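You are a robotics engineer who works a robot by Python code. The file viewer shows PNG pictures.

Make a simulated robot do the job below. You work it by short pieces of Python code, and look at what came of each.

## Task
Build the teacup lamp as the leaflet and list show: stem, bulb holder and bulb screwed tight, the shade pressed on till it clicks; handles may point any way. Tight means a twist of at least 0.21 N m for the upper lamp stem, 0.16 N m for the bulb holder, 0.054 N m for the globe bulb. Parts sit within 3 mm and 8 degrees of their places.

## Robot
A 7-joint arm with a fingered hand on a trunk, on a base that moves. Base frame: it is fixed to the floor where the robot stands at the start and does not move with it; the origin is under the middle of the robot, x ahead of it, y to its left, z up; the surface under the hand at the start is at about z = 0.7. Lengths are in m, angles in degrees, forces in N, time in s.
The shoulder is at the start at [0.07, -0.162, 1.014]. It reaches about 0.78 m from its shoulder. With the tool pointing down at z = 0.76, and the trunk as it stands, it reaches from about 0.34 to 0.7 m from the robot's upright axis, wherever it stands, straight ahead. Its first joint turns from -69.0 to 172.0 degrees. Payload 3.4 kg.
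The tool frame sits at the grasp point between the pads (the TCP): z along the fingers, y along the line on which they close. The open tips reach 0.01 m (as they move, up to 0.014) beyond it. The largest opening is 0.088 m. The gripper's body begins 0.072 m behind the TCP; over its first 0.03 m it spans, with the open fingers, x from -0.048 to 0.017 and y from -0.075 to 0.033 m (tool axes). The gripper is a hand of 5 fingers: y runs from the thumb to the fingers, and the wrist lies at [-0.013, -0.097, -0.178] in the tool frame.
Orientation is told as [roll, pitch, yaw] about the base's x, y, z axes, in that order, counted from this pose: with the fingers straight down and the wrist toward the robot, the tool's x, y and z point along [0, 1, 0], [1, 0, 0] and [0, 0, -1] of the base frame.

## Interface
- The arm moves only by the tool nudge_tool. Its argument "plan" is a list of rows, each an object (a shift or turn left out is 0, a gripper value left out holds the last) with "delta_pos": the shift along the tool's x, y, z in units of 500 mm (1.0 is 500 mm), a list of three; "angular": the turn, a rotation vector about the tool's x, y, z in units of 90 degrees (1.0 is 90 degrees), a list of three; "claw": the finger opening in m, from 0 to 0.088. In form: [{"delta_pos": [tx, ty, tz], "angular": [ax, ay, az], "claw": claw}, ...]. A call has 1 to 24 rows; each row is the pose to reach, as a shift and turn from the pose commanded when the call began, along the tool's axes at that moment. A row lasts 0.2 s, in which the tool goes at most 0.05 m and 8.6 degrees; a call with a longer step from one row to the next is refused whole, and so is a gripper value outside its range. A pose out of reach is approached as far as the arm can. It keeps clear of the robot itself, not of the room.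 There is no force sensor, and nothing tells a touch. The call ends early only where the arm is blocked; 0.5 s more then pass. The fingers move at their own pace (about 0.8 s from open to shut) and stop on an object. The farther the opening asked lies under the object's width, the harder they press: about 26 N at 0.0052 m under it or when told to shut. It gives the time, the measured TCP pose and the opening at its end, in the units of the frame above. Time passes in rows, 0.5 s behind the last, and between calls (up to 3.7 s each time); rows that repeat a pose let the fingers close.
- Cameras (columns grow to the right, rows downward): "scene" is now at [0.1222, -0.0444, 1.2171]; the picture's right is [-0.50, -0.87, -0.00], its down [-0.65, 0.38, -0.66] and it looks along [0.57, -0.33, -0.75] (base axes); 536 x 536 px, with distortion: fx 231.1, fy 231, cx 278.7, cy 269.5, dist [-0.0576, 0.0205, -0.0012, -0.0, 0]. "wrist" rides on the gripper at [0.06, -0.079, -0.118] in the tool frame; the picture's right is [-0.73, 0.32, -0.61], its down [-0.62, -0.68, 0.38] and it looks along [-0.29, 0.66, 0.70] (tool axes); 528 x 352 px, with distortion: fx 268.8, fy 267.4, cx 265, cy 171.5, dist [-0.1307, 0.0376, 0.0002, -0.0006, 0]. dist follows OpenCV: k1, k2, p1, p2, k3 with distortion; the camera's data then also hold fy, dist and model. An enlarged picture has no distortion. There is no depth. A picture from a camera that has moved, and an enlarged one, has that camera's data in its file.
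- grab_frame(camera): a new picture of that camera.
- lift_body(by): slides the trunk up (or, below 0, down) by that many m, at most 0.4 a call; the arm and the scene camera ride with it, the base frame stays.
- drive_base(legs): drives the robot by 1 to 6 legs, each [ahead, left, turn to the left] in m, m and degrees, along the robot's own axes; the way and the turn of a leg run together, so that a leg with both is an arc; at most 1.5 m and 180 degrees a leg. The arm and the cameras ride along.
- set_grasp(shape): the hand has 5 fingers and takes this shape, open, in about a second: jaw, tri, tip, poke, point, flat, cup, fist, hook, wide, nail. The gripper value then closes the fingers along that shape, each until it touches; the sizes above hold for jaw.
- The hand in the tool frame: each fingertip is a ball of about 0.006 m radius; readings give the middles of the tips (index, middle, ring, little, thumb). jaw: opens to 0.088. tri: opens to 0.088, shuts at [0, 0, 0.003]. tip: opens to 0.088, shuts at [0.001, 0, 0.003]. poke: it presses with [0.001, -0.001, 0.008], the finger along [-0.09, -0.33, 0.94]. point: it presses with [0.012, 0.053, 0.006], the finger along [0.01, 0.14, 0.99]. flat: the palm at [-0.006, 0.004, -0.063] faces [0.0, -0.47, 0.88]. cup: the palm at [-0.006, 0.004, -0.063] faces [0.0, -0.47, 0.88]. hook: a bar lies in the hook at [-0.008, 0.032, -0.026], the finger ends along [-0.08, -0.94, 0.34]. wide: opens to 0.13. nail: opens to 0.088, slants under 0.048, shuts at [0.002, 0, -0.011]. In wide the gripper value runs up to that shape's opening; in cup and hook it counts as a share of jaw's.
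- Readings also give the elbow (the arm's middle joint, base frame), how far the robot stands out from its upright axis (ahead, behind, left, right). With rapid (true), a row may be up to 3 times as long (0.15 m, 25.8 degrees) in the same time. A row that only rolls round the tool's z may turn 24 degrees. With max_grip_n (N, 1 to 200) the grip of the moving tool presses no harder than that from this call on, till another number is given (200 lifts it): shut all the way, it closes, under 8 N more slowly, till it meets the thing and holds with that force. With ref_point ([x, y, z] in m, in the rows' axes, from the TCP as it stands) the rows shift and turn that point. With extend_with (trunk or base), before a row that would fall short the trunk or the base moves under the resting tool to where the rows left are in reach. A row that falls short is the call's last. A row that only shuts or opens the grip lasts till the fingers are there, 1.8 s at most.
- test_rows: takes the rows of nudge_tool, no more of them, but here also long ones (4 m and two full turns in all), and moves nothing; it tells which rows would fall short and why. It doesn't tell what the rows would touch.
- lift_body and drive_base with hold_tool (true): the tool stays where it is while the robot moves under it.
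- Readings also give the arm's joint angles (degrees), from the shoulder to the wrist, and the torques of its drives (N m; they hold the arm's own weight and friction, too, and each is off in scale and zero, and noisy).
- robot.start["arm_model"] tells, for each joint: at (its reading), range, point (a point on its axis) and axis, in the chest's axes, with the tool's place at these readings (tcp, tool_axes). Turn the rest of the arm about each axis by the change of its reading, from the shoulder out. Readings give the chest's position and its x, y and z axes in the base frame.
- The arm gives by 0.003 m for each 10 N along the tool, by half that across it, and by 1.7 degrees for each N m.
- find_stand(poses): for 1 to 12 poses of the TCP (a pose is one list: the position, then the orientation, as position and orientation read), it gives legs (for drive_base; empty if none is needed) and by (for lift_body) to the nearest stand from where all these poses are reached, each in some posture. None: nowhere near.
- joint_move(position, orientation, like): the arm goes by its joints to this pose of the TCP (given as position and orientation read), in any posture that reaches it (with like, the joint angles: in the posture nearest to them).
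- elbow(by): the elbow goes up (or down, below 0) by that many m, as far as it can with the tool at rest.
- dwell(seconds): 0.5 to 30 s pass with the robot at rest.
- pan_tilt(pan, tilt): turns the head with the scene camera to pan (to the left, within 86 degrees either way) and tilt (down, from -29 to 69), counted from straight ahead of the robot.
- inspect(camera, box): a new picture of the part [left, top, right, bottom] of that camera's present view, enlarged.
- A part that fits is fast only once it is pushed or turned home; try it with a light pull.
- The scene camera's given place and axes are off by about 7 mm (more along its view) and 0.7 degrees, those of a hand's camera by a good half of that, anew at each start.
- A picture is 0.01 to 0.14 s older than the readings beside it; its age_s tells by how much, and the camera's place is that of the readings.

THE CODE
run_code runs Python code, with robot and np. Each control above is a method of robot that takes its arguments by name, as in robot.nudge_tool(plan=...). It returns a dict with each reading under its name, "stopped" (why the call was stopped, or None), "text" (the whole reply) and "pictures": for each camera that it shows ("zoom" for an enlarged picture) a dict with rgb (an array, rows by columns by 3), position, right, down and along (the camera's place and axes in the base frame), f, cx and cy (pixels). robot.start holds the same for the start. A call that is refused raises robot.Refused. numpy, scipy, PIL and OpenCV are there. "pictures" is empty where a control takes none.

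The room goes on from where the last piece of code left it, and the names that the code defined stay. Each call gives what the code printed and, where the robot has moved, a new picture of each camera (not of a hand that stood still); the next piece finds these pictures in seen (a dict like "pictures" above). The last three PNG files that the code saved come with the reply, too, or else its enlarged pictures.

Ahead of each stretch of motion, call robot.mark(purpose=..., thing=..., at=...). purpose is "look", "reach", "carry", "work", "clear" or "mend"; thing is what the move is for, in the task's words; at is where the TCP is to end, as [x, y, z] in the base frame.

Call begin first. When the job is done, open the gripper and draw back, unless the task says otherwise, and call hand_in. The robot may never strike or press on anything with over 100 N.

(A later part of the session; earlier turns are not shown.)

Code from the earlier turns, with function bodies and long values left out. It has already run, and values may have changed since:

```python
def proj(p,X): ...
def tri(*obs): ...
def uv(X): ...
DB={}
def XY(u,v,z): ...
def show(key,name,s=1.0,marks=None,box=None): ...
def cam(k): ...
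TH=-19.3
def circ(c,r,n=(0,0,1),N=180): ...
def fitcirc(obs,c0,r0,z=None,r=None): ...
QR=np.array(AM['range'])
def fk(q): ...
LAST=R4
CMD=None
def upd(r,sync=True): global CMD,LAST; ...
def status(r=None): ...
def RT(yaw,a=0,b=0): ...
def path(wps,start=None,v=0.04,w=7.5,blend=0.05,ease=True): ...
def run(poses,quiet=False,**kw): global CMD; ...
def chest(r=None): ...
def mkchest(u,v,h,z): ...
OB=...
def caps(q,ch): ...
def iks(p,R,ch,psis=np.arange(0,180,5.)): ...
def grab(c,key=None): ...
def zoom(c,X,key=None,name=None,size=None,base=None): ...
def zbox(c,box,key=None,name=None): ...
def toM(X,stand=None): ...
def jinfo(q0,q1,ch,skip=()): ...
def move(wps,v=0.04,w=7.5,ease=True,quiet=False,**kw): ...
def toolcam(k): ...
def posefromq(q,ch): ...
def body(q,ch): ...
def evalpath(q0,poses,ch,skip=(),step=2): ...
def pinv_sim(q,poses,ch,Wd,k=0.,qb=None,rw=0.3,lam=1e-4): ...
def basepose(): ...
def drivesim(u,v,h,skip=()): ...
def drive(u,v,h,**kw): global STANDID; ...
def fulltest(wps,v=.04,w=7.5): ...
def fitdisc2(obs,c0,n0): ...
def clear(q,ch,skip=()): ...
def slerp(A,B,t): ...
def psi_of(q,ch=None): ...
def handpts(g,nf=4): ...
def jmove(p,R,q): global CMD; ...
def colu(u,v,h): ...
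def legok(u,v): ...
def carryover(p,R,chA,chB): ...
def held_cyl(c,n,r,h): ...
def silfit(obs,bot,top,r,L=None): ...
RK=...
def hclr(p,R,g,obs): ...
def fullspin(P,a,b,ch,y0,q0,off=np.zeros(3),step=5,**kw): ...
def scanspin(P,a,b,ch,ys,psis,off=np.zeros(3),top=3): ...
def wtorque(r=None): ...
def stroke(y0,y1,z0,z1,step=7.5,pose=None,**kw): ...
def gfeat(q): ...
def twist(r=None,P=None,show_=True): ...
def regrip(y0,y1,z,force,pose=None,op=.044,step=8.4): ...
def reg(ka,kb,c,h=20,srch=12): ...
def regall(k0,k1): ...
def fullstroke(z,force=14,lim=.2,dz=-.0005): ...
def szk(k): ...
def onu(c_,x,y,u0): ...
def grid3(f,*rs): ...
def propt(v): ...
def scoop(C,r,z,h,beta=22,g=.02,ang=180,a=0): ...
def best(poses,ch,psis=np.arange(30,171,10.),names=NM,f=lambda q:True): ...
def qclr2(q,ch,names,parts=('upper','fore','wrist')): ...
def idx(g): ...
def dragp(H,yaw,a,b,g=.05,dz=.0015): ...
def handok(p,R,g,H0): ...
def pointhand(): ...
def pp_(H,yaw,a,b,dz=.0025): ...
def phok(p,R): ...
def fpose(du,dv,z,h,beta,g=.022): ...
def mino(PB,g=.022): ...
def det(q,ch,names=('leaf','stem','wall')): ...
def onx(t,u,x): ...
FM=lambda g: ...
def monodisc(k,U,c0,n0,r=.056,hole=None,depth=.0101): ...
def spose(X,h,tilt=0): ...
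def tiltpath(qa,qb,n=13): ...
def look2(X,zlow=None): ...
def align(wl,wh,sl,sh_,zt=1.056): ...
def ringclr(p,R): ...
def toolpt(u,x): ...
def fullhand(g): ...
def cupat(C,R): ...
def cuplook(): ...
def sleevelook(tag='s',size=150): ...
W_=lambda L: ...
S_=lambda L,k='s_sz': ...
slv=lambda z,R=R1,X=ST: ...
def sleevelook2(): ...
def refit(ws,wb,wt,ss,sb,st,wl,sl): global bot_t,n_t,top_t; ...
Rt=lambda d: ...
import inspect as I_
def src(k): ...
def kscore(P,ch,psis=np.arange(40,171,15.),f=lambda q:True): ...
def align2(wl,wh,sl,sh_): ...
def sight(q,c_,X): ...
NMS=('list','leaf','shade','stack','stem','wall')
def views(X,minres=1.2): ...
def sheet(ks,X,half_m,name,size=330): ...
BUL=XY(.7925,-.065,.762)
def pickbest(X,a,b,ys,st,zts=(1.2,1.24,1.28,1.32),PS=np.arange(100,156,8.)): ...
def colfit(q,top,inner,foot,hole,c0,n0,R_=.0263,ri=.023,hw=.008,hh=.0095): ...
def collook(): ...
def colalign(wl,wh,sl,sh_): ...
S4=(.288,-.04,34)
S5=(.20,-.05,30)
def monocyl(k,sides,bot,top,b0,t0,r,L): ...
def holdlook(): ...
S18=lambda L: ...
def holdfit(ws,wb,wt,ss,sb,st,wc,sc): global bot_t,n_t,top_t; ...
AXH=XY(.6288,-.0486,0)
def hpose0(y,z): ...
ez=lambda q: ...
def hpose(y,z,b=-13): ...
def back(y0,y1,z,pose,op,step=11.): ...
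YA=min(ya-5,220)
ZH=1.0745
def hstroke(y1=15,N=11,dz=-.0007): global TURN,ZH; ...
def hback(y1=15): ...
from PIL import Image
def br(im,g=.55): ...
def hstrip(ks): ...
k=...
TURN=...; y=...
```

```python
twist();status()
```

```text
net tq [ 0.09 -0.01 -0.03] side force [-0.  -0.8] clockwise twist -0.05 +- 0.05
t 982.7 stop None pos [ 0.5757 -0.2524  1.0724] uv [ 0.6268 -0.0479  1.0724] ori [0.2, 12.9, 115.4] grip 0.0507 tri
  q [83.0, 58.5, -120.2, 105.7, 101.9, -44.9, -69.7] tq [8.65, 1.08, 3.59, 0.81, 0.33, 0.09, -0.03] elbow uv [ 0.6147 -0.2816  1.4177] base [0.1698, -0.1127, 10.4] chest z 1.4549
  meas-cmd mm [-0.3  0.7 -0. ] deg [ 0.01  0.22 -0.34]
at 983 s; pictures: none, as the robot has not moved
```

```python
print(BUL,uv(BUL));print(views(BUL));SHD=XY(.627,.2515,.79);print(views(SHD));print(OB.keys(),RK.keys(),NMS)
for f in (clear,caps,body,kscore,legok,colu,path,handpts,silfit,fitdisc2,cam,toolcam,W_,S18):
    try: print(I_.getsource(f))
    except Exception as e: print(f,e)
```

```text
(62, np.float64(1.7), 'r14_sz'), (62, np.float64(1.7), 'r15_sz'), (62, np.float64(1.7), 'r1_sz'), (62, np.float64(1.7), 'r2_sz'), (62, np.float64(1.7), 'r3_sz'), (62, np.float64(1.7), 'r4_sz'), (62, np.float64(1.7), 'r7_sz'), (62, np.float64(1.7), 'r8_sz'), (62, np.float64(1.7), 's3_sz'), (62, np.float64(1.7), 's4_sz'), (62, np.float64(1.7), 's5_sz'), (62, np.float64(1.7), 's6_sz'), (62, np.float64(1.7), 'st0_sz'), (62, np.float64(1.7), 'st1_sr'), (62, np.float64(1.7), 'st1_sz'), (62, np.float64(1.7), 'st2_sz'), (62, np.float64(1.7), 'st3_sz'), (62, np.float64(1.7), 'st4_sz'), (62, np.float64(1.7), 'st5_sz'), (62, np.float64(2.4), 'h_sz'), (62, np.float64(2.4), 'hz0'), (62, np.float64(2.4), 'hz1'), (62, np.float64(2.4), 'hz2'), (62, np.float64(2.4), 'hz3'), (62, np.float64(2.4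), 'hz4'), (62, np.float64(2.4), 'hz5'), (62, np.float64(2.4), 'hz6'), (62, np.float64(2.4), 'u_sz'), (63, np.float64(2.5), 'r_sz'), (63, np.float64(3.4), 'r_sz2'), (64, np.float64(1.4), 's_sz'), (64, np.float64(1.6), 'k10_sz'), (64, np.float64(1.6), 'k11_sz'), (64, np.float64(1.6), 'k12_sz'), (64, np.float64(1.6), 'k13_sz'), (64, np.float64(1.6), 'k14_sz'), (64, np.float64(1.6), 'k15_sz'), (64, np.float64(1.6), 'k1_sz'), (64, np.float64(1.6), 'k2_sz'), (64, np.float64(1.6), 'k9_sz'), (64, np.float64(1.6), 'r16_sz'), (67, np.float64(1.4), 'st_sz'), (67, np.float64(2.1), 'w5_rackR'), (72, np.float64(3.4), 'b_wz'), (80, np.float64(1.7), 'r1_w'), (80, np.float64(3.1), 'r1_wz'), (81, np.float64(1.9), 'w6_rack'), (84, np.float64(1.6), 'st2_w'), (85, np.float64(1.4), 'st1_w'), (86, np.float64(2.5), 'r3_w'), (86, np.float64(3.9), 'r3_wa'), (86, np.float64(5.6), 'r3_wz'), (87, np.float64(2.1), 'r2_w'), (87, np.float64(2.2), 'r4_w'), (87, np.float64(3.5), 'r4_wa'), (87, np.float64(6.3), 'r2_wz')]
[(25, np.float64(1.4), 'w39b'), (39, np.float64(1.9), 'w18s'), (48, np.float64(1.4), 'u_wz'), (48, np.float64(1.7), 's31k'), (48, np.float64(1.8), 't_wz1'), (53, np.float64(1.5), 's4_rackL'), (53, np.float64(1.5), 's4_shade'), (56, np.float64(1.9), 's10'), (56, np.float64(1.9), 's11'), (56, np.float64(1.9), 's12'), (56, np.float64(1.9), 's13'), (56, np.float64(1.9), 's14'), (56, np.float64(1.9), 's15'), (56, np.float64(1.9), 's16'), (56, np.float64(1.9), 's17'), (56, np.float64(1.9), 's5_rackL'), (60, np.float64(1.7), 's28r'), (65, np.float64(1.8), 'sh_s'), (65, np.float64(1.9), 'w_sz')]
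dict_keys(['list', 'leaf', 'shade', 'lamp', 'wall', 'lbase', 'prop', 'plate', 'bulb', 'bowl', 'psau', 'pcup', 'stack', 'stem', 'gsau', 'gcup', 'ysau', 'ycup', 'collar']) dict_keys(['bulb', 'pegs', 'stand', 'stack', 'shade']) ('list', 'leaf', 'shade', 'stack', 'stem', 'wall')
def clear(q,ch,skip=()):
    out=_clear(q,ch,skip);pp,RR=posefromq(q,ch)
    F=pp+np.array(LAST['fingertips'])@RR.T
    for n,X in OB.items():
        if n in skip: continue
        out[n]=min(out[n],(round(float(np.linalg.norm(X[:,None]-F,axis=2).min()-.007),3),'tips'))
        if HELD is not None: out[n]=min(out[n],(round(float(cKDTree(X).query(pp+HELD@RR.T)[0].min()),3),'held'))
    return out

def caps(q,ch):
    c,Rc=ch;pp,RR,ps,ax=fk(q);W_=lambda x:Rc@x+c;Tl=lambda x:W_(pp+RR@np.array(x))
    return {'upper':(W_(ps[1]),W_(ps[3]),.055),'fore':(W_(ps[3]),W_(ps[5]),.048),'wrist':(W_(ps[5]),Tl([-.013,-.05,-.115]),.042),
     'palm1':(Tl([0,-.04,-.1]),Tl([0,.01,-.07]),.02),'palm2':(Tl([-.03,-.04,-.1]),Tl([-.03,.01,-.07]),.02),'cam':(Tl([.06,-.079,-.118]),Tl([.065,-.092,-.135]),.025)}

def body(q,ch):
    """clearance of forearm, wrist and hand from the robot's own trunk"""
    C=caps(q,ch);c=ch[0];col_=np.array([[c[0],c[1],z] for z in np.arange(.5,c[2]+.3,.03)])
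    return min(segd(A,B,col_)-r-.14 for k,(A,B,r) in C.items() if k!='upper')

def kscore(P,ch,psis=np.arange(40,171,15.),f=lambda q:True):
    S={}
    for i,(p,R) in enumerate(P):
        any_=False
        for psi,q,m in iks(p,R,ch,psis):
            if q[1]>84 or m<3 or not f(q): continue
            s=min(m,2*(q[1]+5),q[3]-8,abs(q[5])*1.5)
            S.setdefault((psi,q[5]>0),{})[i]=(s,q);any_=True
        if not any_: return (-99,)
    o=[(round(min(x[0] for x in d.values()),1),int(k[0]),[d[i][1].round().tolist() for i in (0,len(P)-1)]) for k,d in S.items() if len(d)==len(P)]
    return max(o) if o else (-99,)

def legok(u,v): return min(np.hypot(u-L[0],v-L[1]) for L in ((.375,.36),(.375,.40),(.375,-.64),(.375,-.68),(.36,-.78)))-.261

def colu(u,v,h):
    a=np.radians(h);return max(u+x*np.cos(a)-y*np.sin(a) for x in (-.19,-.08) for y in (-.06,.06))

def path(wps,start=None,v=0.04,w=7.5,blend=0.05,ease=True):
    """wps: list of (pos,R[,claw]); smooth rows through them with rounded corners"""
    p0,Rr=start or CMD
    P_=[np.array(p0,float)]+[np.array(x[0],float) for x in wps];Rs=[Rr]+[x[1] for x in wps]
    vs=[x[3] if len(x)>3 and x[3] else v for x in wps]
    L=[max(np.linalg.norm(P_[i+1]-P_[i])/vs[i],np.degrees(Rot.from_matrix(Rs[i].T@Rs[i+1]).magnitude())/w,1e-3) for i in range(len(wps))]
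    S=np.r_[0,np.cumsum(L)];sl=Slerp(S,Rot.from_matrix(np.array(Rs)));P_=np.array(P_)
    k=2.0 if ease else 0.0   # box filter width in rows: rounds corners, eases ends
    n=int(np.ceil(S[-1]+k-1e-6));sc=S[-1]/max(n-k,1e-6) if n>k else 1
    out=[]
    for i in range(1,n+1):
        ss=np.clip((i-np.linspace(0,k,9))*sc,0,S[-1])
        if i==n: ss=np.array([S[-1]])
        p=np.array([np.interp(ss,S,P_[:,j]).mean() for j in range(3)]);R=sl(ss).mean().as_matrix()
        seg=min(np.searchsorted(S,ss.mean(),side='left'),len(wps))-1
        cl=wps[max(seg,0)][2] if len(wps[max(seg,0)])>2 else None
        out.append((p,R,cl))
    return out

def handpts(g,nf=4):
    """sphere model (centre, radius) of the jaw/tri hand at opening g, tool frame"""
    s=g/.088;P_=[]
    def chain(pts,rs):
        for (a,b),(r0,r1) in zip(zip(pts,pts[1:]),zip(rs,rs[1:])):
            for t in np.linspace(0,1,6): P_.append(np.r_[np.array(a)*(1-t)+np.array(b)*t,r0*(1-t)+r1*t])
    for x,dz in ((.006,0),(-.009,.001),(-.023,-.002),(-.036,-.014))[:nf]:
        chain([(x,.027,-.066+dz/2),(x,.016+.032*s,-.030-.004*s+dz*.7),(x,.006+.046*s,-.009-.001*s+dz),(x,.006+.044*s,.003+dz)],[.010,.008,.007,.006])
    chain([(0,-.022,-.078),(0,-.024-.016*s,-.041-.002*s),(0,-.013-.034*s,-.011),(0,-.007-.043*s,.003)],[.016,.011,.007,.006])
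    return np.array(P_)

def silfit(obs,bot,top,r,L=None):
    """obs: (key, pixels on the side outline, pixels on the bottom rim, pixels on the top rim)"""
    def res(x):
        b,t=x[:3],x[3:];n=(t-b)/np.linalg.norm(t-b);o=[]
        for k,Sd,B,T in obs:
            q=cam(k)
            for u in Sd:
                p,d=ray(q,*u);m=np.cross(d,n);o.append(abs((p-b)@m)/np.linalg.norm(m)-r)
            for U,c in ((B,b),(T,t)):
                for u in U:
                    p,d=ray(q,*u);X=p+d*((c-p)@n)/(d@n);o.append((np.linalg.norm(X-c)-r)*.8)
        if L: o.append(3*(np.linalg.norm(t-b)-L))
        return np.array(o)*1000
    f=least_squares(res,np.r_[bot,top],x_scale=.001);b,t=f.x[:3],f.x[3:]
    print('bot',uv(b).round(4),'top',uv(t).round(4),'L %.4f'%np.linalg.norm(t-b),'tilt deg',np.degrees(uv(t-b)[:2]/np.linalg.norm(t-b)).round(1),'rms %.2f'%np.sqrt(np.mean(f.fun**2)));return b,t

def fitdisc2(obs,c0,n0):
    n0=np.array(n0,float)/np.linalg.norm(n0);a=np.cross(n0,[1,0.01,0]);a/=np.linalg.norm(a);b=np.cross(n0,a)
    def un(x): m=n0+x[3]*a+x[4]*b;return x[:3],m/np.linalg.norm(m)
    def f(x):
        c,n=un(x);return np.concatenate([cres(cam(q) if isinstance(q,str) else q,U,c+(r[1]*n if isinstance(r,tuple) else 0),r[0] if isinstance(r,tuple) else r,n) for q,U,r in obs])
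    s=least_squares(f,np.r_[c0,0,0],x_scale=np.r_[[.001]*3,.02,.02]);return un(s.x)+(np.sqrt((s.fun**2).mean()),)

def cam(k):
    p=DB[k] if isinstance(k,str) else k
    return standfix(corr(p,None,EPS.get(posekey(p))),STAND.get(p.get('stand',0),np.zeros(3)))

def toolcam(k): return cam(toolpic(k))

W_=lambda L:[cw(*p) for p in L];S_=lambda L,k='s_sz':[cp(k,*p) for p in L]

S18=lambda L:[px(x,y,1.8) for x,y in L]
at 983 s; pictures: none, as the robot has not moved
```

```python
vb=views(BUL);print([(a,float(b),c) for a,b,c in vb if a<58])
sheet(['w39b','w18s','s31k','s4_shade','sh_s','w_sz'],XY(.627,.2515,.77),.11,'b.png',size=440)
ks=[c for a,b,c in vb if a<58][:6]+['w5_rackR','b_wz','r1_wz']
sheet(ks,BUL-[0,0,.015],.05,'a.png',size=400)
print([k for k in DB if 'leaf' in k or 'lf' in k or 'list' in k])
```

```text
[(12, 1.3, 'W22'), (15, 1.2, 'W21'), (28, 1.4, 'w31r'), (45, 4.4, 'w26'), (46, 2.0, 'w25'), (48, 1.4, 's4_rod'), (48, 1.6, 's3_rackR'), (48, 1.6, 's3_rod'), (48, 1.7, 's18'), (48, 1.7, 's5_rackR'), (48, 1.7, 's5_rod'), (50, 1.3, 's39'), (50, 1.5, 's31r'), (50, 1.7, 'g10_w'), (51, 4.4, 'k12_wz'), (52, 1.6, 's25'), (52, 1.6, 's26'), (52, 1.6, 's29'), (55, 1.6, 'rk_s'), (57, 1.5, 'g8_sz')]
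['lf1', 'lf2', 'leaf_z', 'lf8']
at 983 s; pictures: b.png, a.png
```

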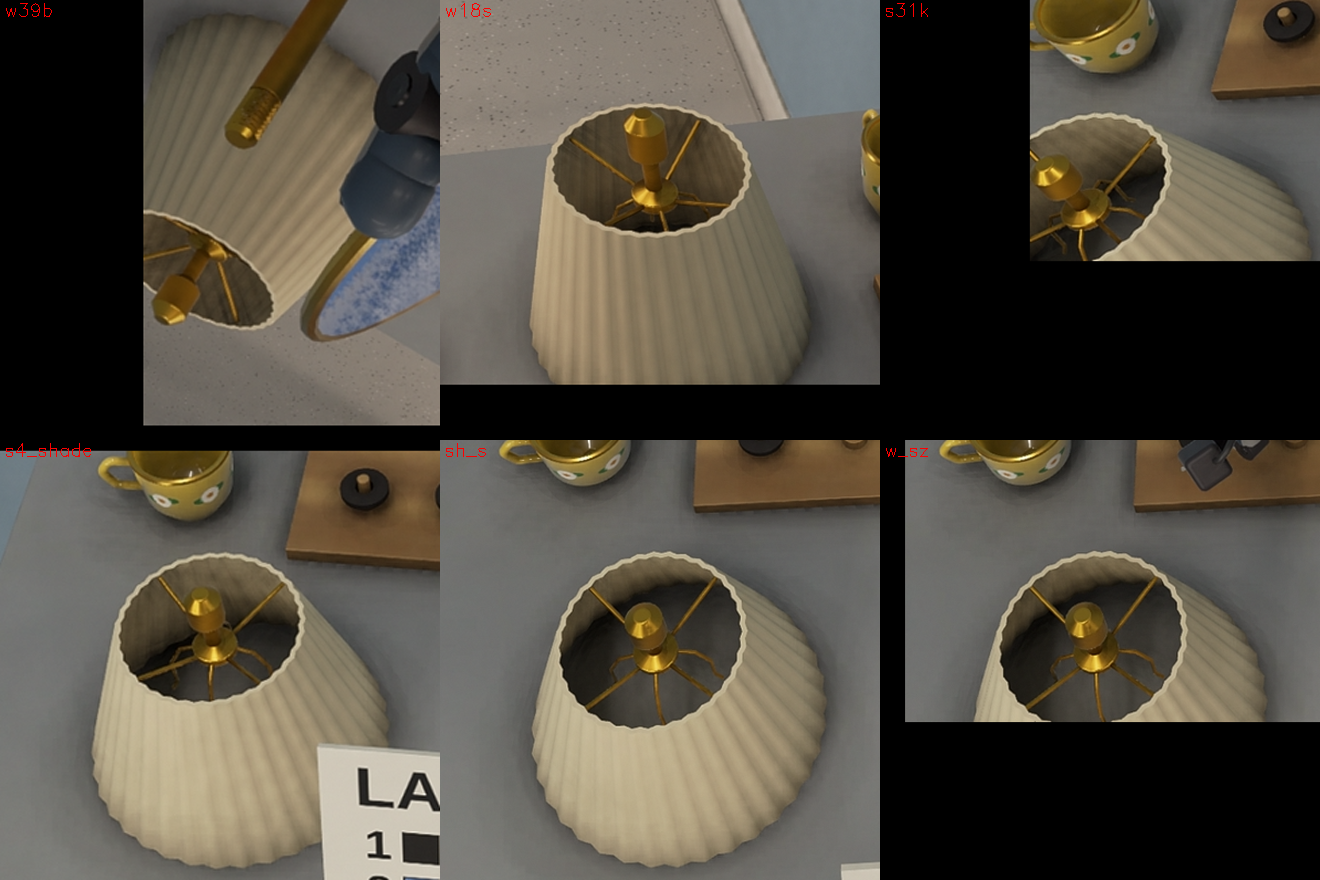

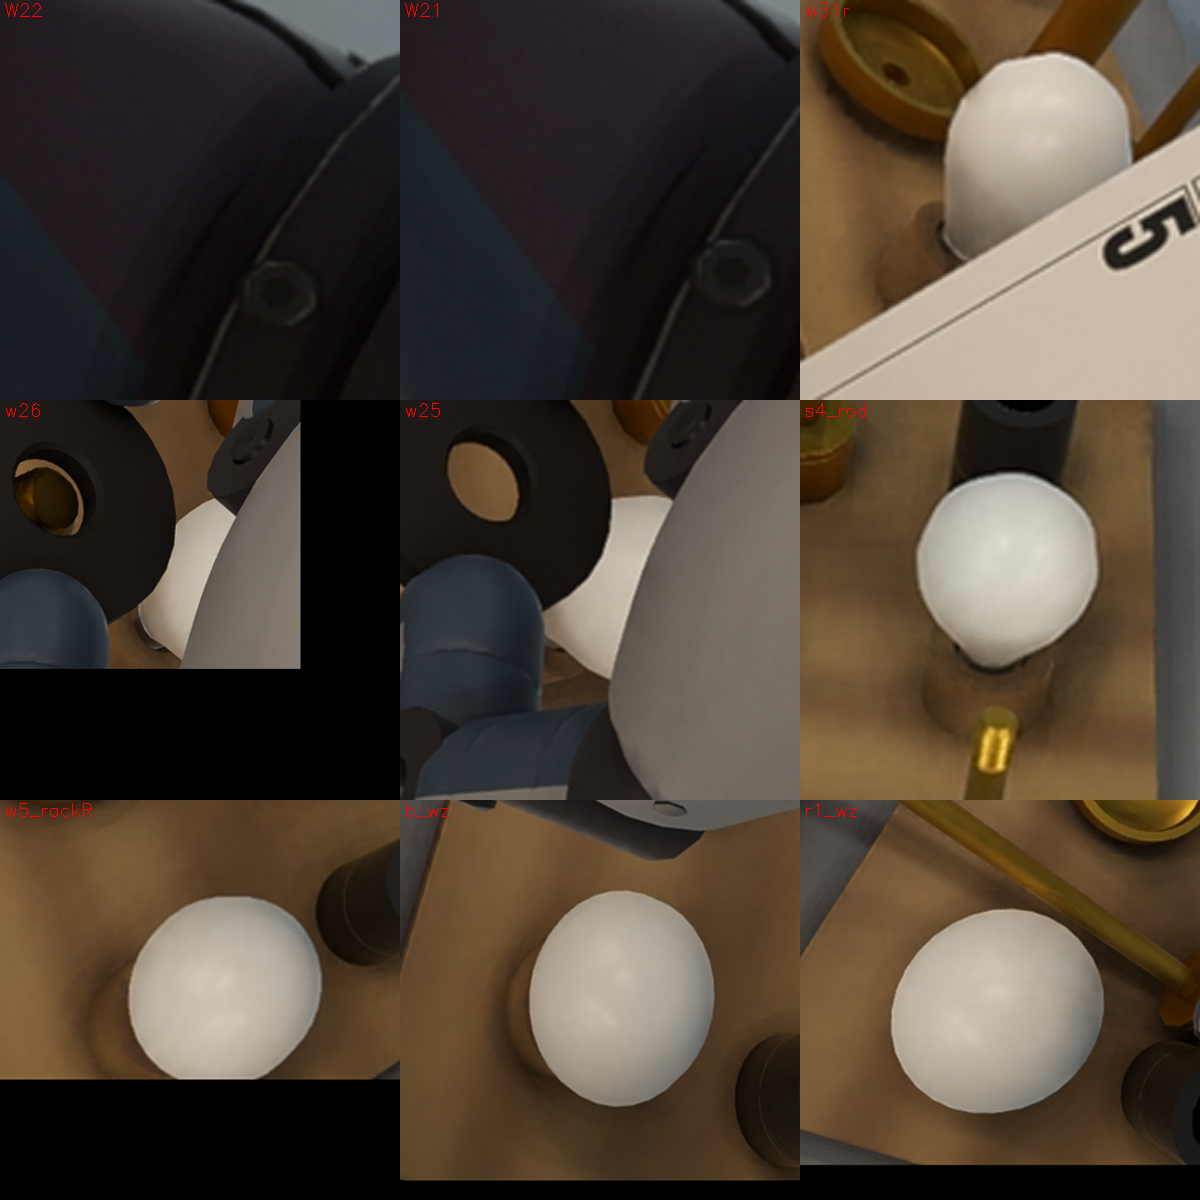

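```python
zbox('scene',[305,280,395,370],'lf_n');show('lf_n','a.png',2)
show('lf8','b.png',2);show('leaf_z','c.png',2)
```

```text
at 983 s; pictures: a.png, b.png, c.png
```

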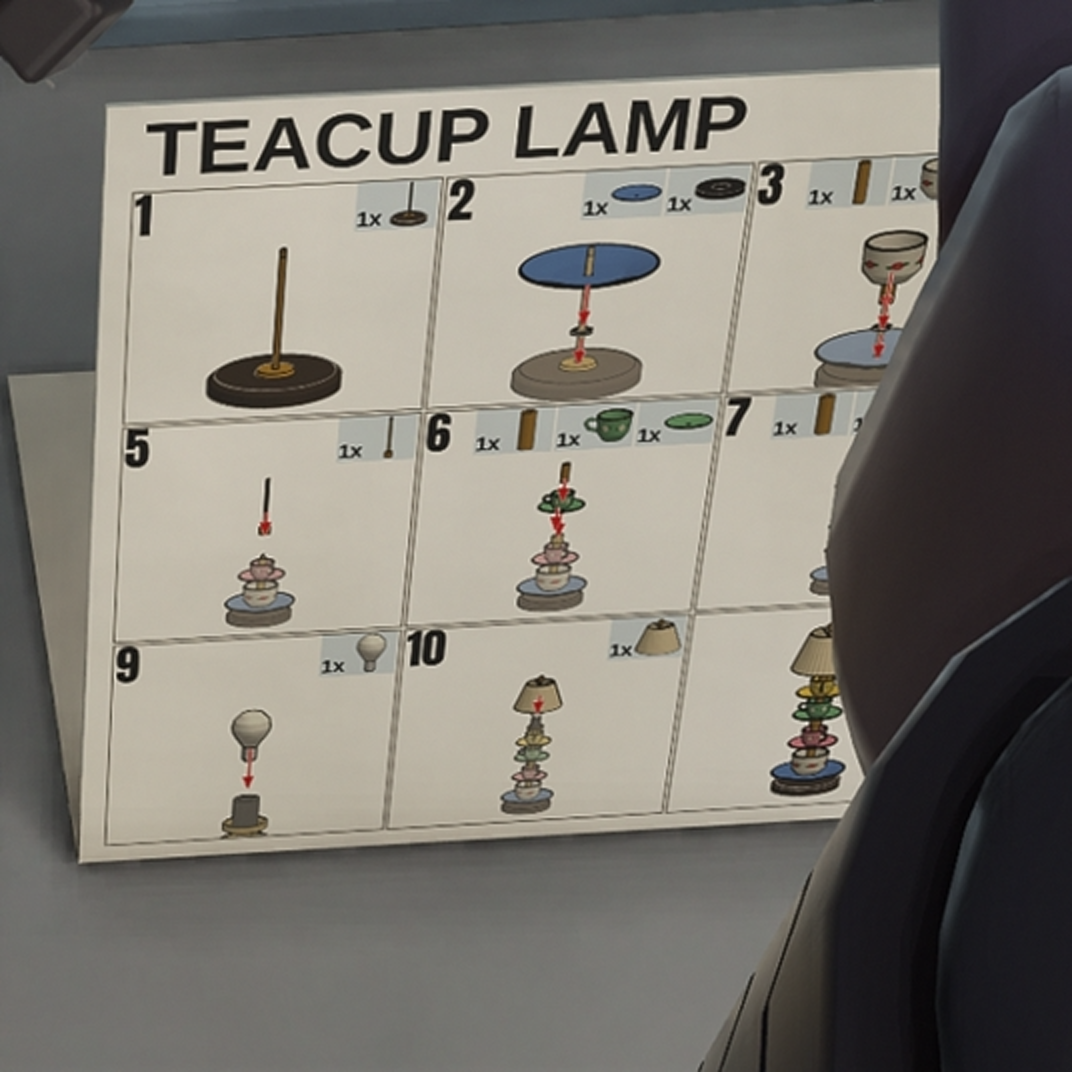

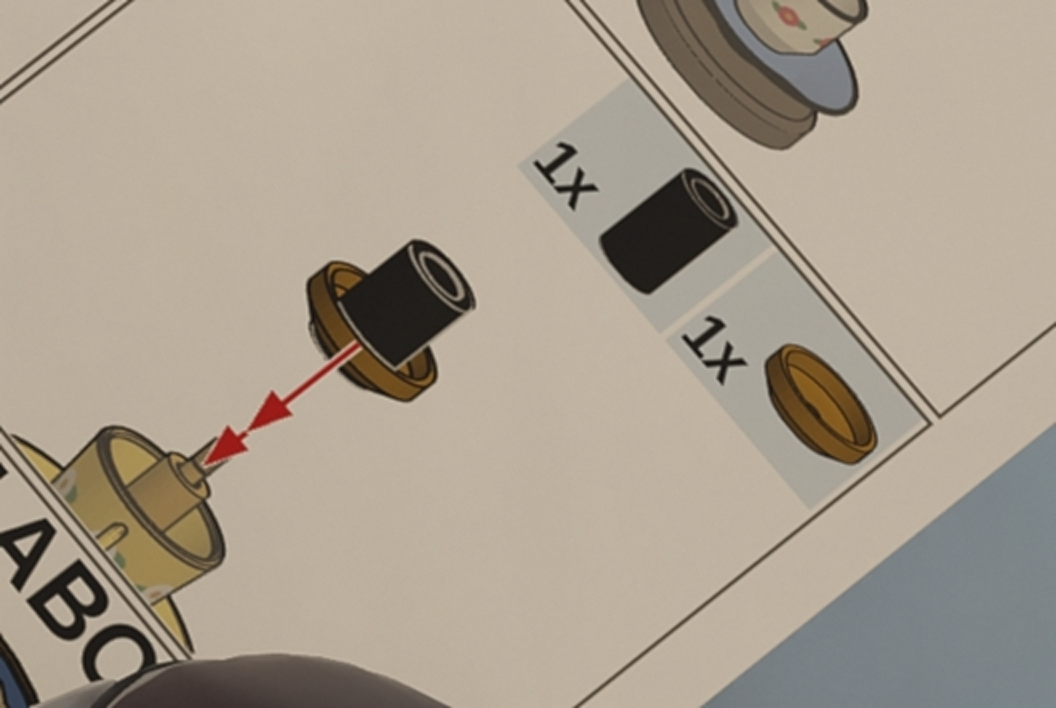

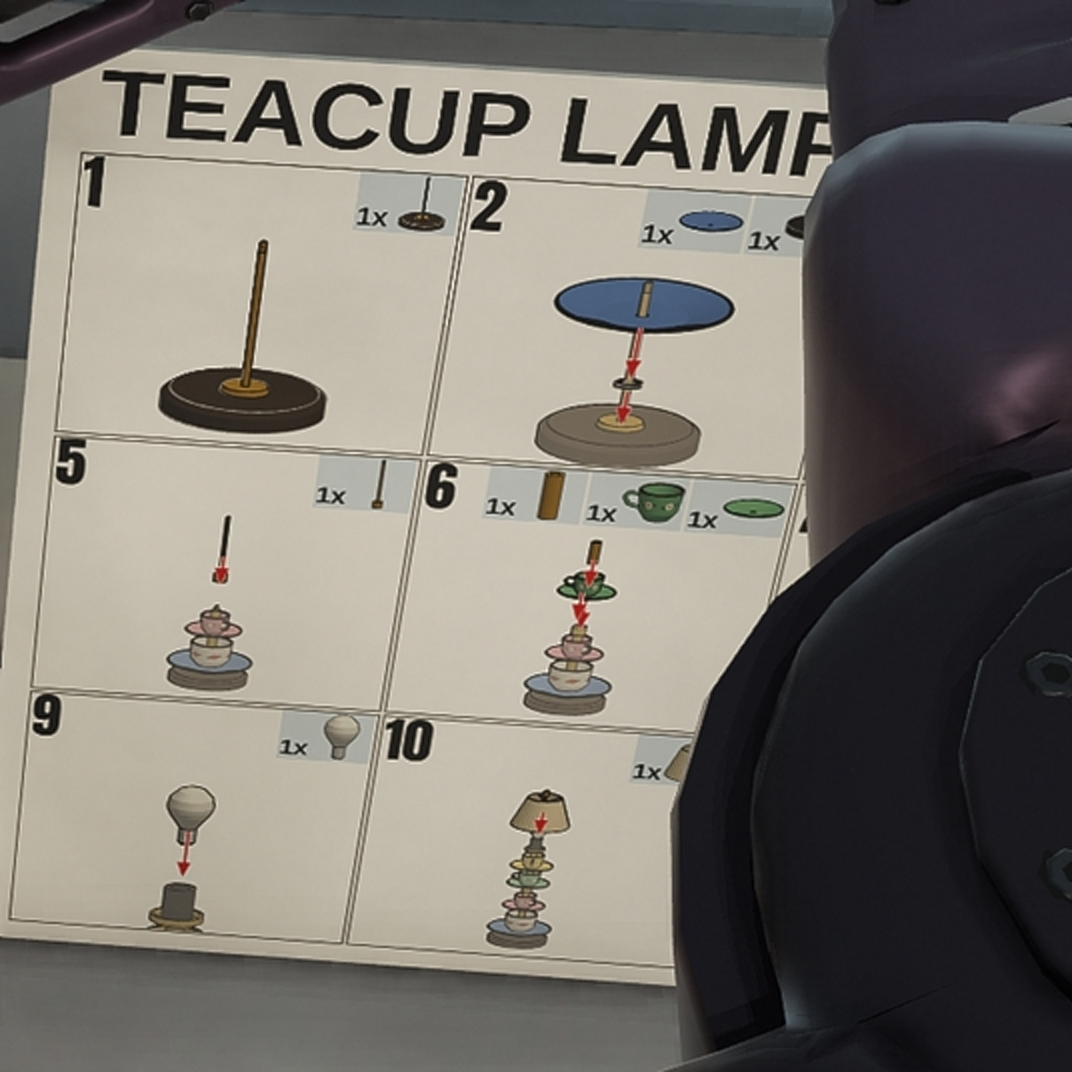

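```python
OB['holder']=np.vstack([circ(AXH+[0,0,z],.015,N=16) for z in (1.05,1.062,1.074,1.0865)]);OB['stack']=np.vstack([OB['stack'],OB['holder']]);RK['stack']=OB['stack']
OBS={k:RK[k] for k in ('stand','pegs','stack')};OBS['leaf']=OB['leaf']
print([k for k in ('plate','bowl','psau','pcup','gsau','gcup','ysau','ycup','stem','lamp','lbase','prop')],[ (k,uv(OB[k].mean(0)).round(2)) for k in OB])
GB=np.array([0,0,.001]);fmt=lambda x:str(x).replace('np.float64','').replace('.0,',',')
for st in (S4,(.26,-.04,34),(.24,-.05,30),S5):
  print(st,round(colu(*st),3))
  for y,b in ((-60,-8),(-45,-8),(-30,-8),(-15,-8),(-45,-16),(-30,-16),(-15,-16),(130,-6)):
    R=RT(y,2,b);p=BUL-R@GB;h=hclr(p,R,.065,OBS)
    print('  ',y,b,{k:round(v,3) for k,v in h.items() if v<.04},fmt(pickbest(p,2,b,(y,),st,zts=(1.2,1.23,1.26,1.29,1.32),PS=np.arange(108,156,4.))))
```

```text
['plate', 'bowl', 'psau', 'pcup', 'gsau', 'gcup', 'ysau', 'ycup', 'stem', 'lamp', 'lbase', 'prop'] [('list', array([ 0.43, -0.02,  0.82])), ('leaf', array([ 0.69, -0.41,  0.82])), ('shade', array([0.63, 0.25, 0.75])), ('lamp', array([ 0.63, -0.05,  0.81])), ('wall', array([ 0.98, -0.1 ,  1.05])), ('lbase', array([ 0.63, -0.05,  0.71])), ('prop', array([ 0.44, -0.02,  0.78])), ('plate', array([ 0.63, -0.05,  0.75])), ('bulb', array([ 0.82, -0.07,  0.74])), ('bowl', array([ 0.63, -0.05,  0.78])), ('psau', array([ 0.63, -0.05,  0.83])), ('pcup', array([ 0.63, -0.05,  0.87])), ('stack', array([ 0.63, -0.05,  0.9 ])), ('stem', array([ 0.63, -0.05,  0.98])), ('gsau', array([ 0.63, -0.05,  0.92])), ('gcup', array([ 0.63, -0.04,  0.95])), ('ysau', array([ 0.63, -0.05,  0.98])), ('ycup', array([ 0.63, -0.05,  1.02])), ('collar', array([ 0.63, -0.05,  1.05])), ('holder', array([ 0.63, -0.05,  1.07]))]
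(0.288, -0.04, 34) 0.255
   -60 -8 {'stand': 0.023, 'stack': 0.024, 'floor': 0.039} ((0.007), (0.007), -60, 1.26, 132, [74, 41, -136, 88, -123, 62, -12.0])
   -45 -8 {'stand': 0.023, 'stack': 0.012, 'floor': 0.039} ((-0.003), (-0.003), -45, 1.23, 128, [76, 47, -133, 98, 46, -65, 158.0])
   -30 -8 {'stand': 0.023, 'stack': 0.005, 'floor': 0.039} ((-0.006), (-0.006), -30, 1.2, 124, [79, 55, -131, 106, 38, -66, 145.0])
   -15 -8 {'stand': 0.023, 'stack': 0.005, 'floor': 0.039} ((-0.005), (-0.005), -15, 1.23, 128, [74, 54, -132, 102, -153, 57, -43.0])
   -45 -16 {'stand': 0.019, 'stack': 0.026, 'floor': 0.034} ((0.015), (0.015), -45, 1.2, 128, [84, 53, -136, 102, 53, -58, 151.0])
   -30 -16 {'stand': 0.019, 'stack': 0.023, 'floor': 0.034} ((0.014), (0.014), -30, 1.2, 128, [84, 55, -136, 104, 46, -55, 139.0])
   -15 -16 {'stand': 0.018, 'stack': 0.025, 'floor': 0.034} ((0.017), (0.017), -15, 1.23, 132, [79, 54, -137, 99, 39, -46, 130.0])
   130 -6 {'stand': 0.024, 'stack': 0.039, 'floor': 0.04} ((0.055), (0.055), 130, 1.32, 152, [56, 34, -136, 34, -4, 53, 42.0])
(0.26, -0.04, 34) 0.227
   -60 -8 {'stand': 0.023, 'stack': 0.024, 'floor': 0.039} ((0.002), (0.002), -60, 1.23, 132, [79, 42, -137, 88, 61, -62, 162.0])
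   -45 -8 {'stand': 0.023, 'stack': 0.012, 'floor': 0.039} ((-0.008), (-0.008), -45, 1.23, 132, [79, 45, -137, 92, 50, -60, 154.0])
   -30 -8 {'stand': 0.023, 'stack': 0.005, 'floor': 0.039} ((-0.011), (-0.011), -30, 1.23, 132, [79, 49, -137, 95, 40, -56, 146.0])
   -15 -8 {'stand': 0.023, 'stack': 0.005, 'floor': 0.039} ((-0.007), (-0.007), -15, 1.23, 124, [71, 56, -124, 97, 30, -55, 129.0])
   -45 -16 {'stand': 0.019, 'stack': 0.026, 'floor': 0.034} ((0.011), (0.011), -45, 1.26, 132, [73, 47, -133, 84, 55, -49, 146.0])
   -30 -16 {'stand': 0.019, 'stack': 0.023, 'floor': 0.034} ((0.011), (0.011), -30, 1.26, 132, [73, 49, -132, 86, 48, -46, 135.0])
   -15 -16 {'stand': 0.018, 'stack': 0.025, 'floor': 0.034} ((0.015), (0.015), -15, 1.2, 128, [83, 57, -134, 98, 46, -47, 120.0])
   130 -6 {'stand': 0.024, 'stack': 0.039, 'floor': 0.04} ((0.05), (0.05), 130, 1.29, 148, [59, 35, -133, 31, -9, 59, 45.0])
(0.24, -0.05, 30) 0.201
   -60 -8 {'stand': 0.023, 'stack': 0.024, 'floor': 0.039} ((-0.003), (-0.003), -60, 1.23, 132, [79, 34, -136, 79, 66, -61, 155.0])
   -45 -8 {'stand': 0.023, 'stack': 0.012, 'floor': 0.039} ((-0.012), (-0.012), -45, 1.23, 132, [80, 37, -137, 84, 56, -58, 149.0])
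   -30 -8 {'stand': 0.023, 'stack': 0.005, 'floor': 0.039} ((-0.014), (-0.014), -30, 1.2, 128, [83, 44, -135, 93, 47, -58, 138.0])
   -15 -8 {'stand': 0.023, 'stack': 0.005, 'floor': 0.039} ((-0.009), (-0.009), -15, 1.2, 128, [83, 48, -134, 95, 39, -52, 128.0])
   -45 -16 {'stand': 0.019, 'stack': 0.026, 'floor': 0.034} ((0.007), (0.007), -45, 1.23, 132, [80, 40, -136, 82, 63, -50, 140.0])
   -30 -16 {'stand': 0.019, 'stack': 0.023, 'floor': 0.034} ((0.009), (0.009), -30, 1.2, 128, [84, 46, -134, 89, 57, -50, 127.0])
   -15 -16 {'stand': 0.018, 'stack': 0.025, 'floor': 0.034} ((0.013), (0.013), -15, 1.2, 128, [84, 48, -134, 90, 53, -45, 115.0])
   130 -6 {'stand': 0.024, 'stack': 0.039, 'floor': 0.04} ((0.038), (0.038), 130, 1.26, 124, [58, 30, -111, 22, 146, -69, -127.0])
(0.2, -0.05, 30) 0.161
   -60 -8 {'stand': 0.023, 'stack': 0.024, 'floor': 0.039} ((-0.013), (-0.013), -60, 1.26, 136, [73, 29, -136, 59, 75, -54, 143.0])
   -45 -8 {'stand': 0.023, 'stack': 0.012, 'floor': 0.039} ((-0.019), (-0.019), -45, 1.2, 132, [84, 38, -136, 79, 63, -56, 139.0])
   -30 -8 {'stand': 0.023, 'stack': 0.005, 'floor': 0.039} ((-0.021), (-0.021), -30, 1.2, 124, [79, 44, -127, 82, 51, -55, 127.0])
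   -15 -8 {'stand': 0.023, 'stack': 0.005, 'floor': 0.039} ((-0.016), (-0.016), -15, 1.2, 132, [84, 44, -137, 85, 46, -44, 121.0])
   -45 -16 {'stand': 0.019, 'stack': 0.026, 'floor': 0.034} ((0.0), (0.0), -45, 1.2, 132, [84, 40, -136, 76, 72, -49, 129.0])
   -30 -16 {'stand': 0.019, 'stack': 0.023, 'floor': 0.034} ((0.001), (0.001), -30, 1.23, 132, [78, 40, -133, 72, 66, -42, 117.0])
   -15 -16 {'stand': 0.018, 'stack': 0.025, 'floor': 0.034} ((0.006), (0.006), -15, 1.2, 132, [84, 44, -136, 79, 64, -39, 105.0])
   130 -6 {'stand': 0.024, 'stack': 0.039, 'floor': 0.04} None
at 983 s; pictures: none, as the robot has not moved
```

```python
print(QR)
def pick2(X,R,st,zts=(1.2,1.23,1.26,1.29,1.32),PS=np.arange(96,152,6.)):
    o=[]
    for zt in zts:
        c_=mkchest(*st,zt)
        for psi,q,m in iks(X,R,c_,PS):
            if q[1]>85 or q[5]>-15 or m<10 or q[3]<24 or abs(q[4])>150: continue
            c=qclr2(q,c_,NMS);o.append((round(min(c,m/400),3),round(c,3),zt,int(psi),q.round().tolist()))
    return max(o) if o else (-9,)
res=[]
for st in (S4,(.26,-.04,30),(.24,-.05,30),(.26,-.09,24),(.26,-.02,20)):
  rr=[]
  for y in (70,90,110,130,150):
    for b in (-8,-16):
      for a in (-8,2,12):
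        R=RT(y,a,b);p=BUL-R@GB;h=hclr(p,R,.062,{'s':OB['stack']})['s']
        if h<.02: continue
        rr.append((pick2(p,R,st),y,a,b,round(h,3)))
  print(st,round(colu(*st),3))
  for x in sorted(rr,key=lambda x:-x[0][0])[:5]: print('  ',fmt(x))
```

```text
[[ -66.  170.]
 [ -23.  147.]
 [-147.  147.]
 [   2.  144.]
 [-164.  164.]
 [ -81.   81.]
 [-172.  172.]]
(0.288, -0.04, 34) 0.255
   (((0.073), (0.073), 1.32, 126, [54, 39, -113, 47, 127, -49, -125.0]), 150, 2, -16, 0.03)
   (((0.069), (0.069), 1.26, 126, [64, 45, -118, 58, 128, -53, -97.0]), 130, 12, -16, 0.039)
   (((0.063), (0.063), 1.32, 132, [56, 41, -119, 50, 138, -40, -113.0]), 130, 2, -16, 0.038)
   (((0.062), (0.062), 1.32, 126, [51, 37, -110, 37, 138, -50, -95.0]), 110, 12, -16, 0.053)
   (((0.06), (0.06), 1.26, 126, [63, 46, -116, 56, 133, -57, -127.0]), 150, 2, -8, 0.032)
(0.26, -0.04, 30) 0.221
   (((0.064), (0.064), 1.26, 126, [66, 38, -120, 52, 128, -54, -122.0]), 150, 2, -16, 0.03)
   (((0.057), (0.06), 1.29, 132, [62, 36, -123, 45, 141, -47, -115.0]), 130, 2, -16, 0.038)
   (((0.054), (0.058), 1.2, 126, [76, 41, -124, 58, 131, -59, -96.0]), 130, 12, -16, 0.039)
   (((0.052), (0.052), 1.26, 126, [63, 38, -117, 44, 138, -54, -90.0]), 110, 12, -16, 0.053)
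   (((0.05), (0.052), 1.32, 132, [56, 33, -120, 38, 144, -47, -145.0]), 150, -8, -16, 0.028)
(0.24, -0.05, 30) 0.201
   (((0.057), (0.06), 1.23, 126, [71, 38, -122, 51, 130, -58, -122.0]), 150, 2, -16, 0.03)
   (((0.054), (0.056), 1.26, 132, [67, 35, -125, 45, 142, -50, -113.0]), 130, 2, -16, 0.038)
   (((0.048), (0.048), 1.23, 126, [68, 37, -119, 42, 139, -57, -89.0]), 110, 12, -16, 0.053)
   (((0.048), (0.048), 1.29, 132, [61, 34, -122, 40, 144, -50, -143.0]), 150, -8, -16, 0.028)
   (((0.045), (0.045), 1.29, 126, [59, 35, -115, 39, 140, -45, -99.0]), 110, 2, -16, 0.051)
(0.26, -0.09, 24) 0.211
   (((0.055), (0.059), 1.26, 126, [67, 20, -124, 37, 135, -59, -124.0]), 150, 2, -16, 0.03)
   (((0.052), (0.052), 1.29, 126, [61, 17, -122, 26, 141, -55, -114.0]), 130, 2, -16, 0.038)
   (((0.048), (0.048), 1.26, 126, [63, 18, -122, 24, 144, -60, -92.0]), 110, 12, -16, 0.053)
   (((0.044), (0.052), 1.2, 126, [75, 24, -126, 45, 137, -63, -96.0]), 130, 12, -16, 0.039)
   (((0.044), (0.044), 1.29, 132, [64, 22, -129, 39, 146, -48, -138.0]), 150, -8, -16, 0.028)
(0.26, -0.02, 20) 0.205
   (((0.055), (0.061), 1.23, 126, [73, 29, -125, 52, 130, -58, -123.0]), 150, 2, -16, 0.03)
   (((0.053), (0.053), 1.26, 126, [67, 28, -123, 45, 135, -52, -111.0]), 130, 2, -16, 0.038)
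   (((0.049), (0.049), 1.29, 132, [64, 26, -127, 40, 144, -50, -143.0]), 150, -8, -16, 0.028)
   (((0.048), (0.048), 1.23, 126, [70, 28, -123, 43, 139, -57, -90.0]), 110, 12, -16, 0.053)
   (((0.045), (0.045), 1.29, 126, [62, 27, -121, 39, 139, -45, -100.0]), 110, 2, -16, 0.051)
at 983 s; pictures: none, as the robot has not moved
```

```python
Pb,hb=basepose();S0=(*uv(toM(Pb))[:2],hb-TH);print(S0)
for st in (S0,(.22,-.05,30),(.24,-.05,30),(.26,-.04,30)):
  rr=[]
  for y in (120,130,140,150):
    for b in (-14,-18,-22):
      for a in (-4,2,8):
        R=RT(y,a,b);p=BUL-R@GB;h=hclr(p,R,.062,{'s':OB['stack']})['s']
        if h<.025: continue
        rr.append((pick2(p,R,st,zts=(1.17,1.2,1.23,1.26,1.29),PS=np.arange(112,140,4.)),y,a,b,round(h,3)))
  print(st)
  for x in sorted(rr,key=lambda x:-x[0][0])[:4]: print('  ',fmt(x))
  c_=mkchest(*st,1.45)
  for a,b in ((2,-18),(2,-22),(4,-28)):
    o=scanspin(AXH+[0,0,1.125],a,b,c_,(130,),(95,105,115,125),GB,top=8)
    print('   spin',a,b,fmt([(x[1],x[2],x[3],x[4],x[5]) for x in o if x[6][5]<0][:4]))
```

```text
(np.float64(0.19784392069162857), np.float64(-0.049694263555912145), 29.700000000000003)
(np.float64(0.19784392069162857), np.float64(-0.049694263555912145), 29.700000000000003)
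   (((0.046), (0.046), 1.17, 128, [80, 39, -127, 50, 136, -58, -106.0]), 130, 2, -18, 0.038)
   (((0.046), (0.046), 1.2, 128, [76, 39, -125, 49, 137, -55, -121.0]), 140, -4, -18, 0.031)
   (((0.046), (0.046), 1.17, 128, [81, 41, -127, 54, 135, -58, -127.0]), 150, -4, -18, 0.028)
   (((0.045), (0.045), 1.2, 132, [76, 37, -128, 45, 143, -54, -103.0]), 120, 2, -18, 0.044)
   spin 2 -18 [(235, -5, 115, (1.5), 40), (185, 10, 105, (1.4), 49), (150, 20, 95, (1.3), 57)]
   spin 2 -22 [(265, -15, 115, (1.3), 45), (195, 5, 105, (1.2), 54), (150, 20, 95, (1.2), 62)]
   spin 4 -28 [(260, -50, 115, (1.1), 51), (210, -20, 105, (1.1), 59), (130, 10, 95, (1.1), 68)]
(0.22, -0.05, 30)
   (((0.053), (0.053), 1.2, 128, [75, 38, -124, 47, 137, -58, -95.0]), 120, 8, -18, 0.045)
   (((0.053), (0.053), 1.23, 128, [71, 37, -123, 47, 136, -53, -109.0]), 130, 2, -18, 0.038)
   (((0.053), (0.053), 1.2, 124, [76, 41, -122, 59, 123, -52, -96.0]), 130, 2, -22, 0.037)
   (((0.053), (0.055), 1.2, 128, [77, 39, -126, 53, 133, -56, -113.0]), 140, 2, -18, 0.033)
   spin 2 -18 [(255, 5, 115, (1.4), 42), (190, 15, 105, (1.3), 50), (155, 25, 95, (1.3), 58)]
   spin 2 -22 [(270, -5, 115, (1.3), 46), (200, 10, 105, (1.2), 54), (155, 30, 95, (1.2), 62)]
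   spin 4 -28 [(240, -35, 115, (1.1), 52), (220, -10, 105, (1.1), 60), (135, 20, 95, (1.1), 68)]
(0.24, -0.05, 30)
   (((0.061), (0.061), 1.2, 124, [76, 40, -123, 59, 123, -56, -91.0]), 130, 8, -22, 0.038)
   (((0.06), (0.06), 1.23, 124, [71, 38, -120, 52, 125, -53, -86.0]), 120, 8, -22, 0.045)
   (((0.06), (0.06), 1.23, 124, [71, 39, -120, 54, 125, -57, -118.0]), 150, 2, -18, 0.029)
   (((0.059), (0.062), 1.23, 128, [71, 36, -123, 47, 134, -57, -102.0]), 130, 8, -18, 0.039)
   spin 2 -18 [(275, 40, 115, (1.4), 43), (195, 40, 105, (1.3), 51), (155, 40, 95, (1.3), 58)]
   spin 2 -22 [(255, 5, 115, (1.2), 47), (205, 15, 105, (1.2), 55), (155, 35, 95, (1.2), 63)]
   spin 4 -28 [(225, -25, 115, (1.1), 52), (235, 0, 105, (1.1), 61), (135, 25, 95, (1.1), 69)]
(0.26, -0.04, 30)
   (((0.065), (0.065), 1.26, 124, [66, 39, -118, 54, 123, -49, -86.0]), 120, 8, -22, 0.045)
   (((0.065), (0.065), 1.26, 124, [65, 38, -117, 49, 128, -54, -101.0]), 130, 8, -18, 0.039)
   (((0.065), (0.066), 1.23, 124, [72, 41, -121, 62, 120, -52, -89.0]), 130, 8, -22, 0.038)
   (((0.065), (0.065), 1.26, 124, [66, 39, -118, 55, 123, -53, -118.0]), 150, 2, -18, 0.029)
   spin 2 -18 [(255, 70, 115, (1.3), 44), (200, 70, 105, (1.3), 51), (155, 70, 95, (1.3), 59)]
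   spin 2 -22 [(230, 60, 115, (1.2), 48), (210, 60, 105, (1.2), 56), (155, 60, 95, (1.1), 63)]
   spin 4 -28 [(225, 10, 105, (1.1), 61), (200, 10, 115, (1.1), 53), (130, 30, 95, (1.1), 69)]
at 983 s; pictures: none, as the robot has not moved
```

```python
ch=chest();q0=np.array(LAST['joint angles']);print(psi_of(q0));ez=lambda q,c=None:((c or ch)[1]@fk(q)[2][3]+(c or ch)[0])[2]
for YB,AB,BB in ((130,2,-18),(135,0,-20),(130,4,-20),(125,4,-20)):
  for ZT in (1.18,1.21):
    Rb=RT(YB,AB,BB);pB=BUL-Rb@GB;c_=(np.r_[ch[0][:2],ZT],ch[1]);up=np.array([0,0,ch[0][2]-ZT])
    w=[(CMD[0]+[0,0,.045],CMD[1],.05),(pB+up+[0,0,.07],Rb,.065)]
    Q,m,w_,e=evalpath(q0,path(w),ch,('stack','collar','holder','ycup','stem','bulb'),2);q1=Q[-1]
    o=[]
    for psi_ in (None,120,124,128):
        try:
            qs=q1 if psi_ is None else min([q for _,q,m in iks(*posefromq(q1,ch),ch,(psi_,))],key=lambda q:np.abs(q-q1).sum())
        except ValueError: continue
        cl=min(qclr2(qs,(np.r_[ch[0][:2],z],ch[1]),NMS) for z in np.linspace(ch[0][2],ZT,8))
        Q2=pinv_sim(qs,path([(pB,Rb)],start=(pB+[0,0,.07],Rb),v=.015),c_,None)
        o.append((psi_,round(cl,3),round(qclr2(Q2[-1],c_,NMS),3),Q2[-1].round().tolist()))
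    print(YB,AB,BB,ZT,q1.round(),round(psi_of(q1)),m,e)
    for x in o: print('     ',fmt(x))
```

```text
112.5
130 2 -18 1.18 [  83.   47. -112.   62.  120.  -66.  -95.] 112 15 0.0001
      (None, (0.079), (0.043), [73, 40, -111, 49, 123, -62, -103.0])
      (120, (0.08), (0.045), [76, 39, -120, 49, 131, -60, -105.0])
      (124, (0.081), (0.045), [78, 38, -124, 49, 135, -58, -107.0])
      (128, (0.081), (0.046), [79, 38, -129, 49, 140, -57, -108.0])
130 2 -18 1.21 [  79.   45. -112.   57.  121.  -64.  -98.] 115 17 0.0001
      (None, (0.077), (0.037), [68, 36, -109, 39, 125, -62, -108.0])
      (120, (0.079), (0.039), [70, 35, -116, 39, 132, -60, -110.0])
      (124, (0.079), (0.039), [71, 35, -121, 39, 136, -59, -111.0])
      (128, (0.078), (0.038), [73, 34, -125, 39, 140, -58, -112.0])
135 0 -20 1.18 [  84.   48. -113.   65.  117.  -64.  -97.] 112 17 0.0001
      (None, (0.076), (0.042), [74, 42, -112, 53, 120, -60, -105.0])
      (120, (0.078), (0.044), [78, 40, -121, 53, 128, -57, -107.0])
      (124, (0.078), (0.044), [79, 39, -125, 53, 132, -56, -109.0])
      (128, (0.078), (0.045), [81, 39, -130, 53, 136, -54, -110.0])
135 0 -20 1.21 [  80.   46. -113.   61.  118.  -62. -100.] 115 19 0.0001
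      (None, (0.075), (0.038), [69, 38, -110, 45, 122, -59, -110.0])
      (120, (0.076), (0.039), [72, 37, -117, 45, 128, -57, -111.0])
      (124, (0.077), (0.04), [73, 36, -122, 45, 133, -56, -113.0])
      (128, (0.076), (0.041), [74, 36, -126, 45, 137, -55, -114.0])
130 4 -20 1.18 [  84.   45. -113.   61.  119.  -67.  -92.] 112 14 0.0001
      (None, (0.074), (0.039), [73, 39, -112, 48, 122, -63, -100.0])
      (120, (0.076), (0.041), [76, 38, -120, 48, 129, -61, -102.0])
      (124, (0.076), (0.042), [78, 37, -124, 48, 133, -59, -104.0])
      (128, (0.075), (0.042), [79, 36, -129, 48, 137, -58, -105.0])
130 4 -20 1.21 [  80.   43. -113.   56.  120.  -65.  -95.] 115 16 0.0001
      (None, (0.072), (0.033), [68, 35, -110, 38, 124, -63, -106.0])
      (120, (0.073), (0.032), [70, 34, -116, 38, 129, -62, -107.0])
      (124, (0.073), (0.032), [71, 33, -121, 38, 134, -60, -108.0])
      (128, (0.072), (0.031), [73, 33, -125, 38, 138, -60, -109.0])
125 4 -20 1.18 [  84.   46. -114.   61.  119.  -65.  -88.] 112 16 0.0001
      (None, (0.076), (0.041), [73, 40, -112, 48, 122, -62, -96.0])
      (120, (0.077), (0.042), [76, 38, -120, 48, 129, -59, -98.0])
      (124, (0.078), (0.043), [78, 38, -124, 48, 133, -58, -99.0])
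      (128, (0.077), (0.044), [79, 37, -129, 48, 138, -57, -101.0])
125 4 -20 1.21 [  80.   44. -113.   57.  120.  -63.  -91.] 115 18 0.0001
      (None, (0.074), (0.035), [68, 35, -110, 39, 124, -61, -101.0])
      (120, (0.076), (0.036), [70, 35, -116, 39, 130, -60, -102.0])
      (124, (0.075), (0.035), [72, 34, -121, 39, 134, -59, -103.0])
      (128, (0.075), (0.034), [73, 33, -125, 39, 138, -58, -105.0])
at 983 s; pictures: none, as the robot has not moved
```

```python
YB,AB,BB,ZT=130,2,-18,1.18
Rb=RT(YB,AB,BB);pB=BUL-Rb@GB;up=np.array([0,0,ch[0][2]-ZT]);pre=pB+up+[0,0,.07]
w=[(CMD[0]+[0,0,.02],CMD[1],.055,.012),(CMD[0]+[0,0,.05],CMD[1],.055,.025),(CMD[0]+XY(.07,-.005,.055),slerp(CMD[1],Rb,.5),.065),(pre,Rb,.065)]
print([round(hclr(p,R,.055,{'s':OB['holder']})['s'],3) for p,R,_ in path(w)])
print([round(hclr(pB+[0,0,z],Rb,.065,{'s':OB['stack']})['s'],3) for z in np.arange(0,.35,.04)])
Q=pinv_sim(q0,path(w),ch,None);c_=(np.r_[ch[0][:2],ZT],ch[1]);Q2=pinv_sim(Q[-1],path([(pB,Rb)],start=(pB+[0,0,.07],Rb),v=.015),c_,None);print(det(Q2[-1],c_,NMS))
assert min(hclr(p,R,.055,{'s':OB['holder']})['s'] for p,R,_ in path(w))>.004
robot.mark(purpose='reach',thing='globe bulb',at=[float(x) for x in pB])
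move(w)
grab('scene','top_s');zoom('scene',AXH+[0,0,1.07],'top_sz',base=DB['top_s'],size=50);grab('wrist','top_w')
q1=np.array(LAST['joint angles']);c_=(np.r_[chest()[0][:2],ZT],chest()[1])
cl=min(qclr2(q1,(np.r_[ch[0][:2],z],ch[1]),NMS) for z in np.linspace(ch[0][2],ZT,8));print(cl);assert cl>.05
upd(robot.lift_body(by=ZT-LAST['chest position'][2]));status()
grab('wrist','b_w');zoom('wrist',BUL,'b_wz',base=DB['b_w'],size=130)
show('b_wz','a.png',2,marks=proj(cam('b_wz'),np.vstack([circ(BUL,.0225,BUL-np.array(cam('b_wz')['position']),N=16)])))
show('top_sz','b.png',1.8,marks=proj(cam('top_sz'),circ(AXH+[0,0,1.0865],.015,N=12)))
```

```text
[0.009, 0.011, 0.011, 0.015, 0.02, 0.029, 0.052, 0.081, 0.103, 0.111]
[0.037, 0.055, 0.066, 0.064, 0.064, 0.063, 0.068, 0.083, 0.101]
{'le-fo': 43, 'st-fo': 43}
t 985.1 stop None pos [ 0.725  -0.3221  1.1087] uv [ 0.7907 -0.0644  1.1087] ori [2.4, 17.9, 110.6] grip 0.0649 tri
  q [85.4, 47.1, -114.6, 63.3, 121.4, -65.7, -93.8] tq [12.28, 0.74, 3.62, -0.4, 0.26, -0.01, 0.03] elbow uv [ 0.6378 -0.2252  1.4186] base [0.1698, -0.1127, 10.4] chest z 1.4502
  meas-cmd mm [-1.4  0.9  0.8] deg [-0.04  0.39 -0.22]
0.08020189960333003
t 988.8 stop None pos [ 0.7236 -0.3211  0.8396] uv [ 0.7891 -0.0639  0.8396] ori [2.1, 18.1, 110.7] grip 0.0649 tri
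  q [84.7, 47.0, -113.8, 63.2, 120.7, -65.6, -93.6] tq [11.31, 0.16, 3.66, -0.99, 0.36, -0.1, -0.07] elbow uv [ 0.6364 -0.2244  1.1517] base [0.1698, -0.1127, 10.4] chest z 1.1817
  meas-cmd mm [0. 0. 0.] deg [0. 0. 0.]
at 989 s; pictures: scene, wrist, a.png, b.png
```

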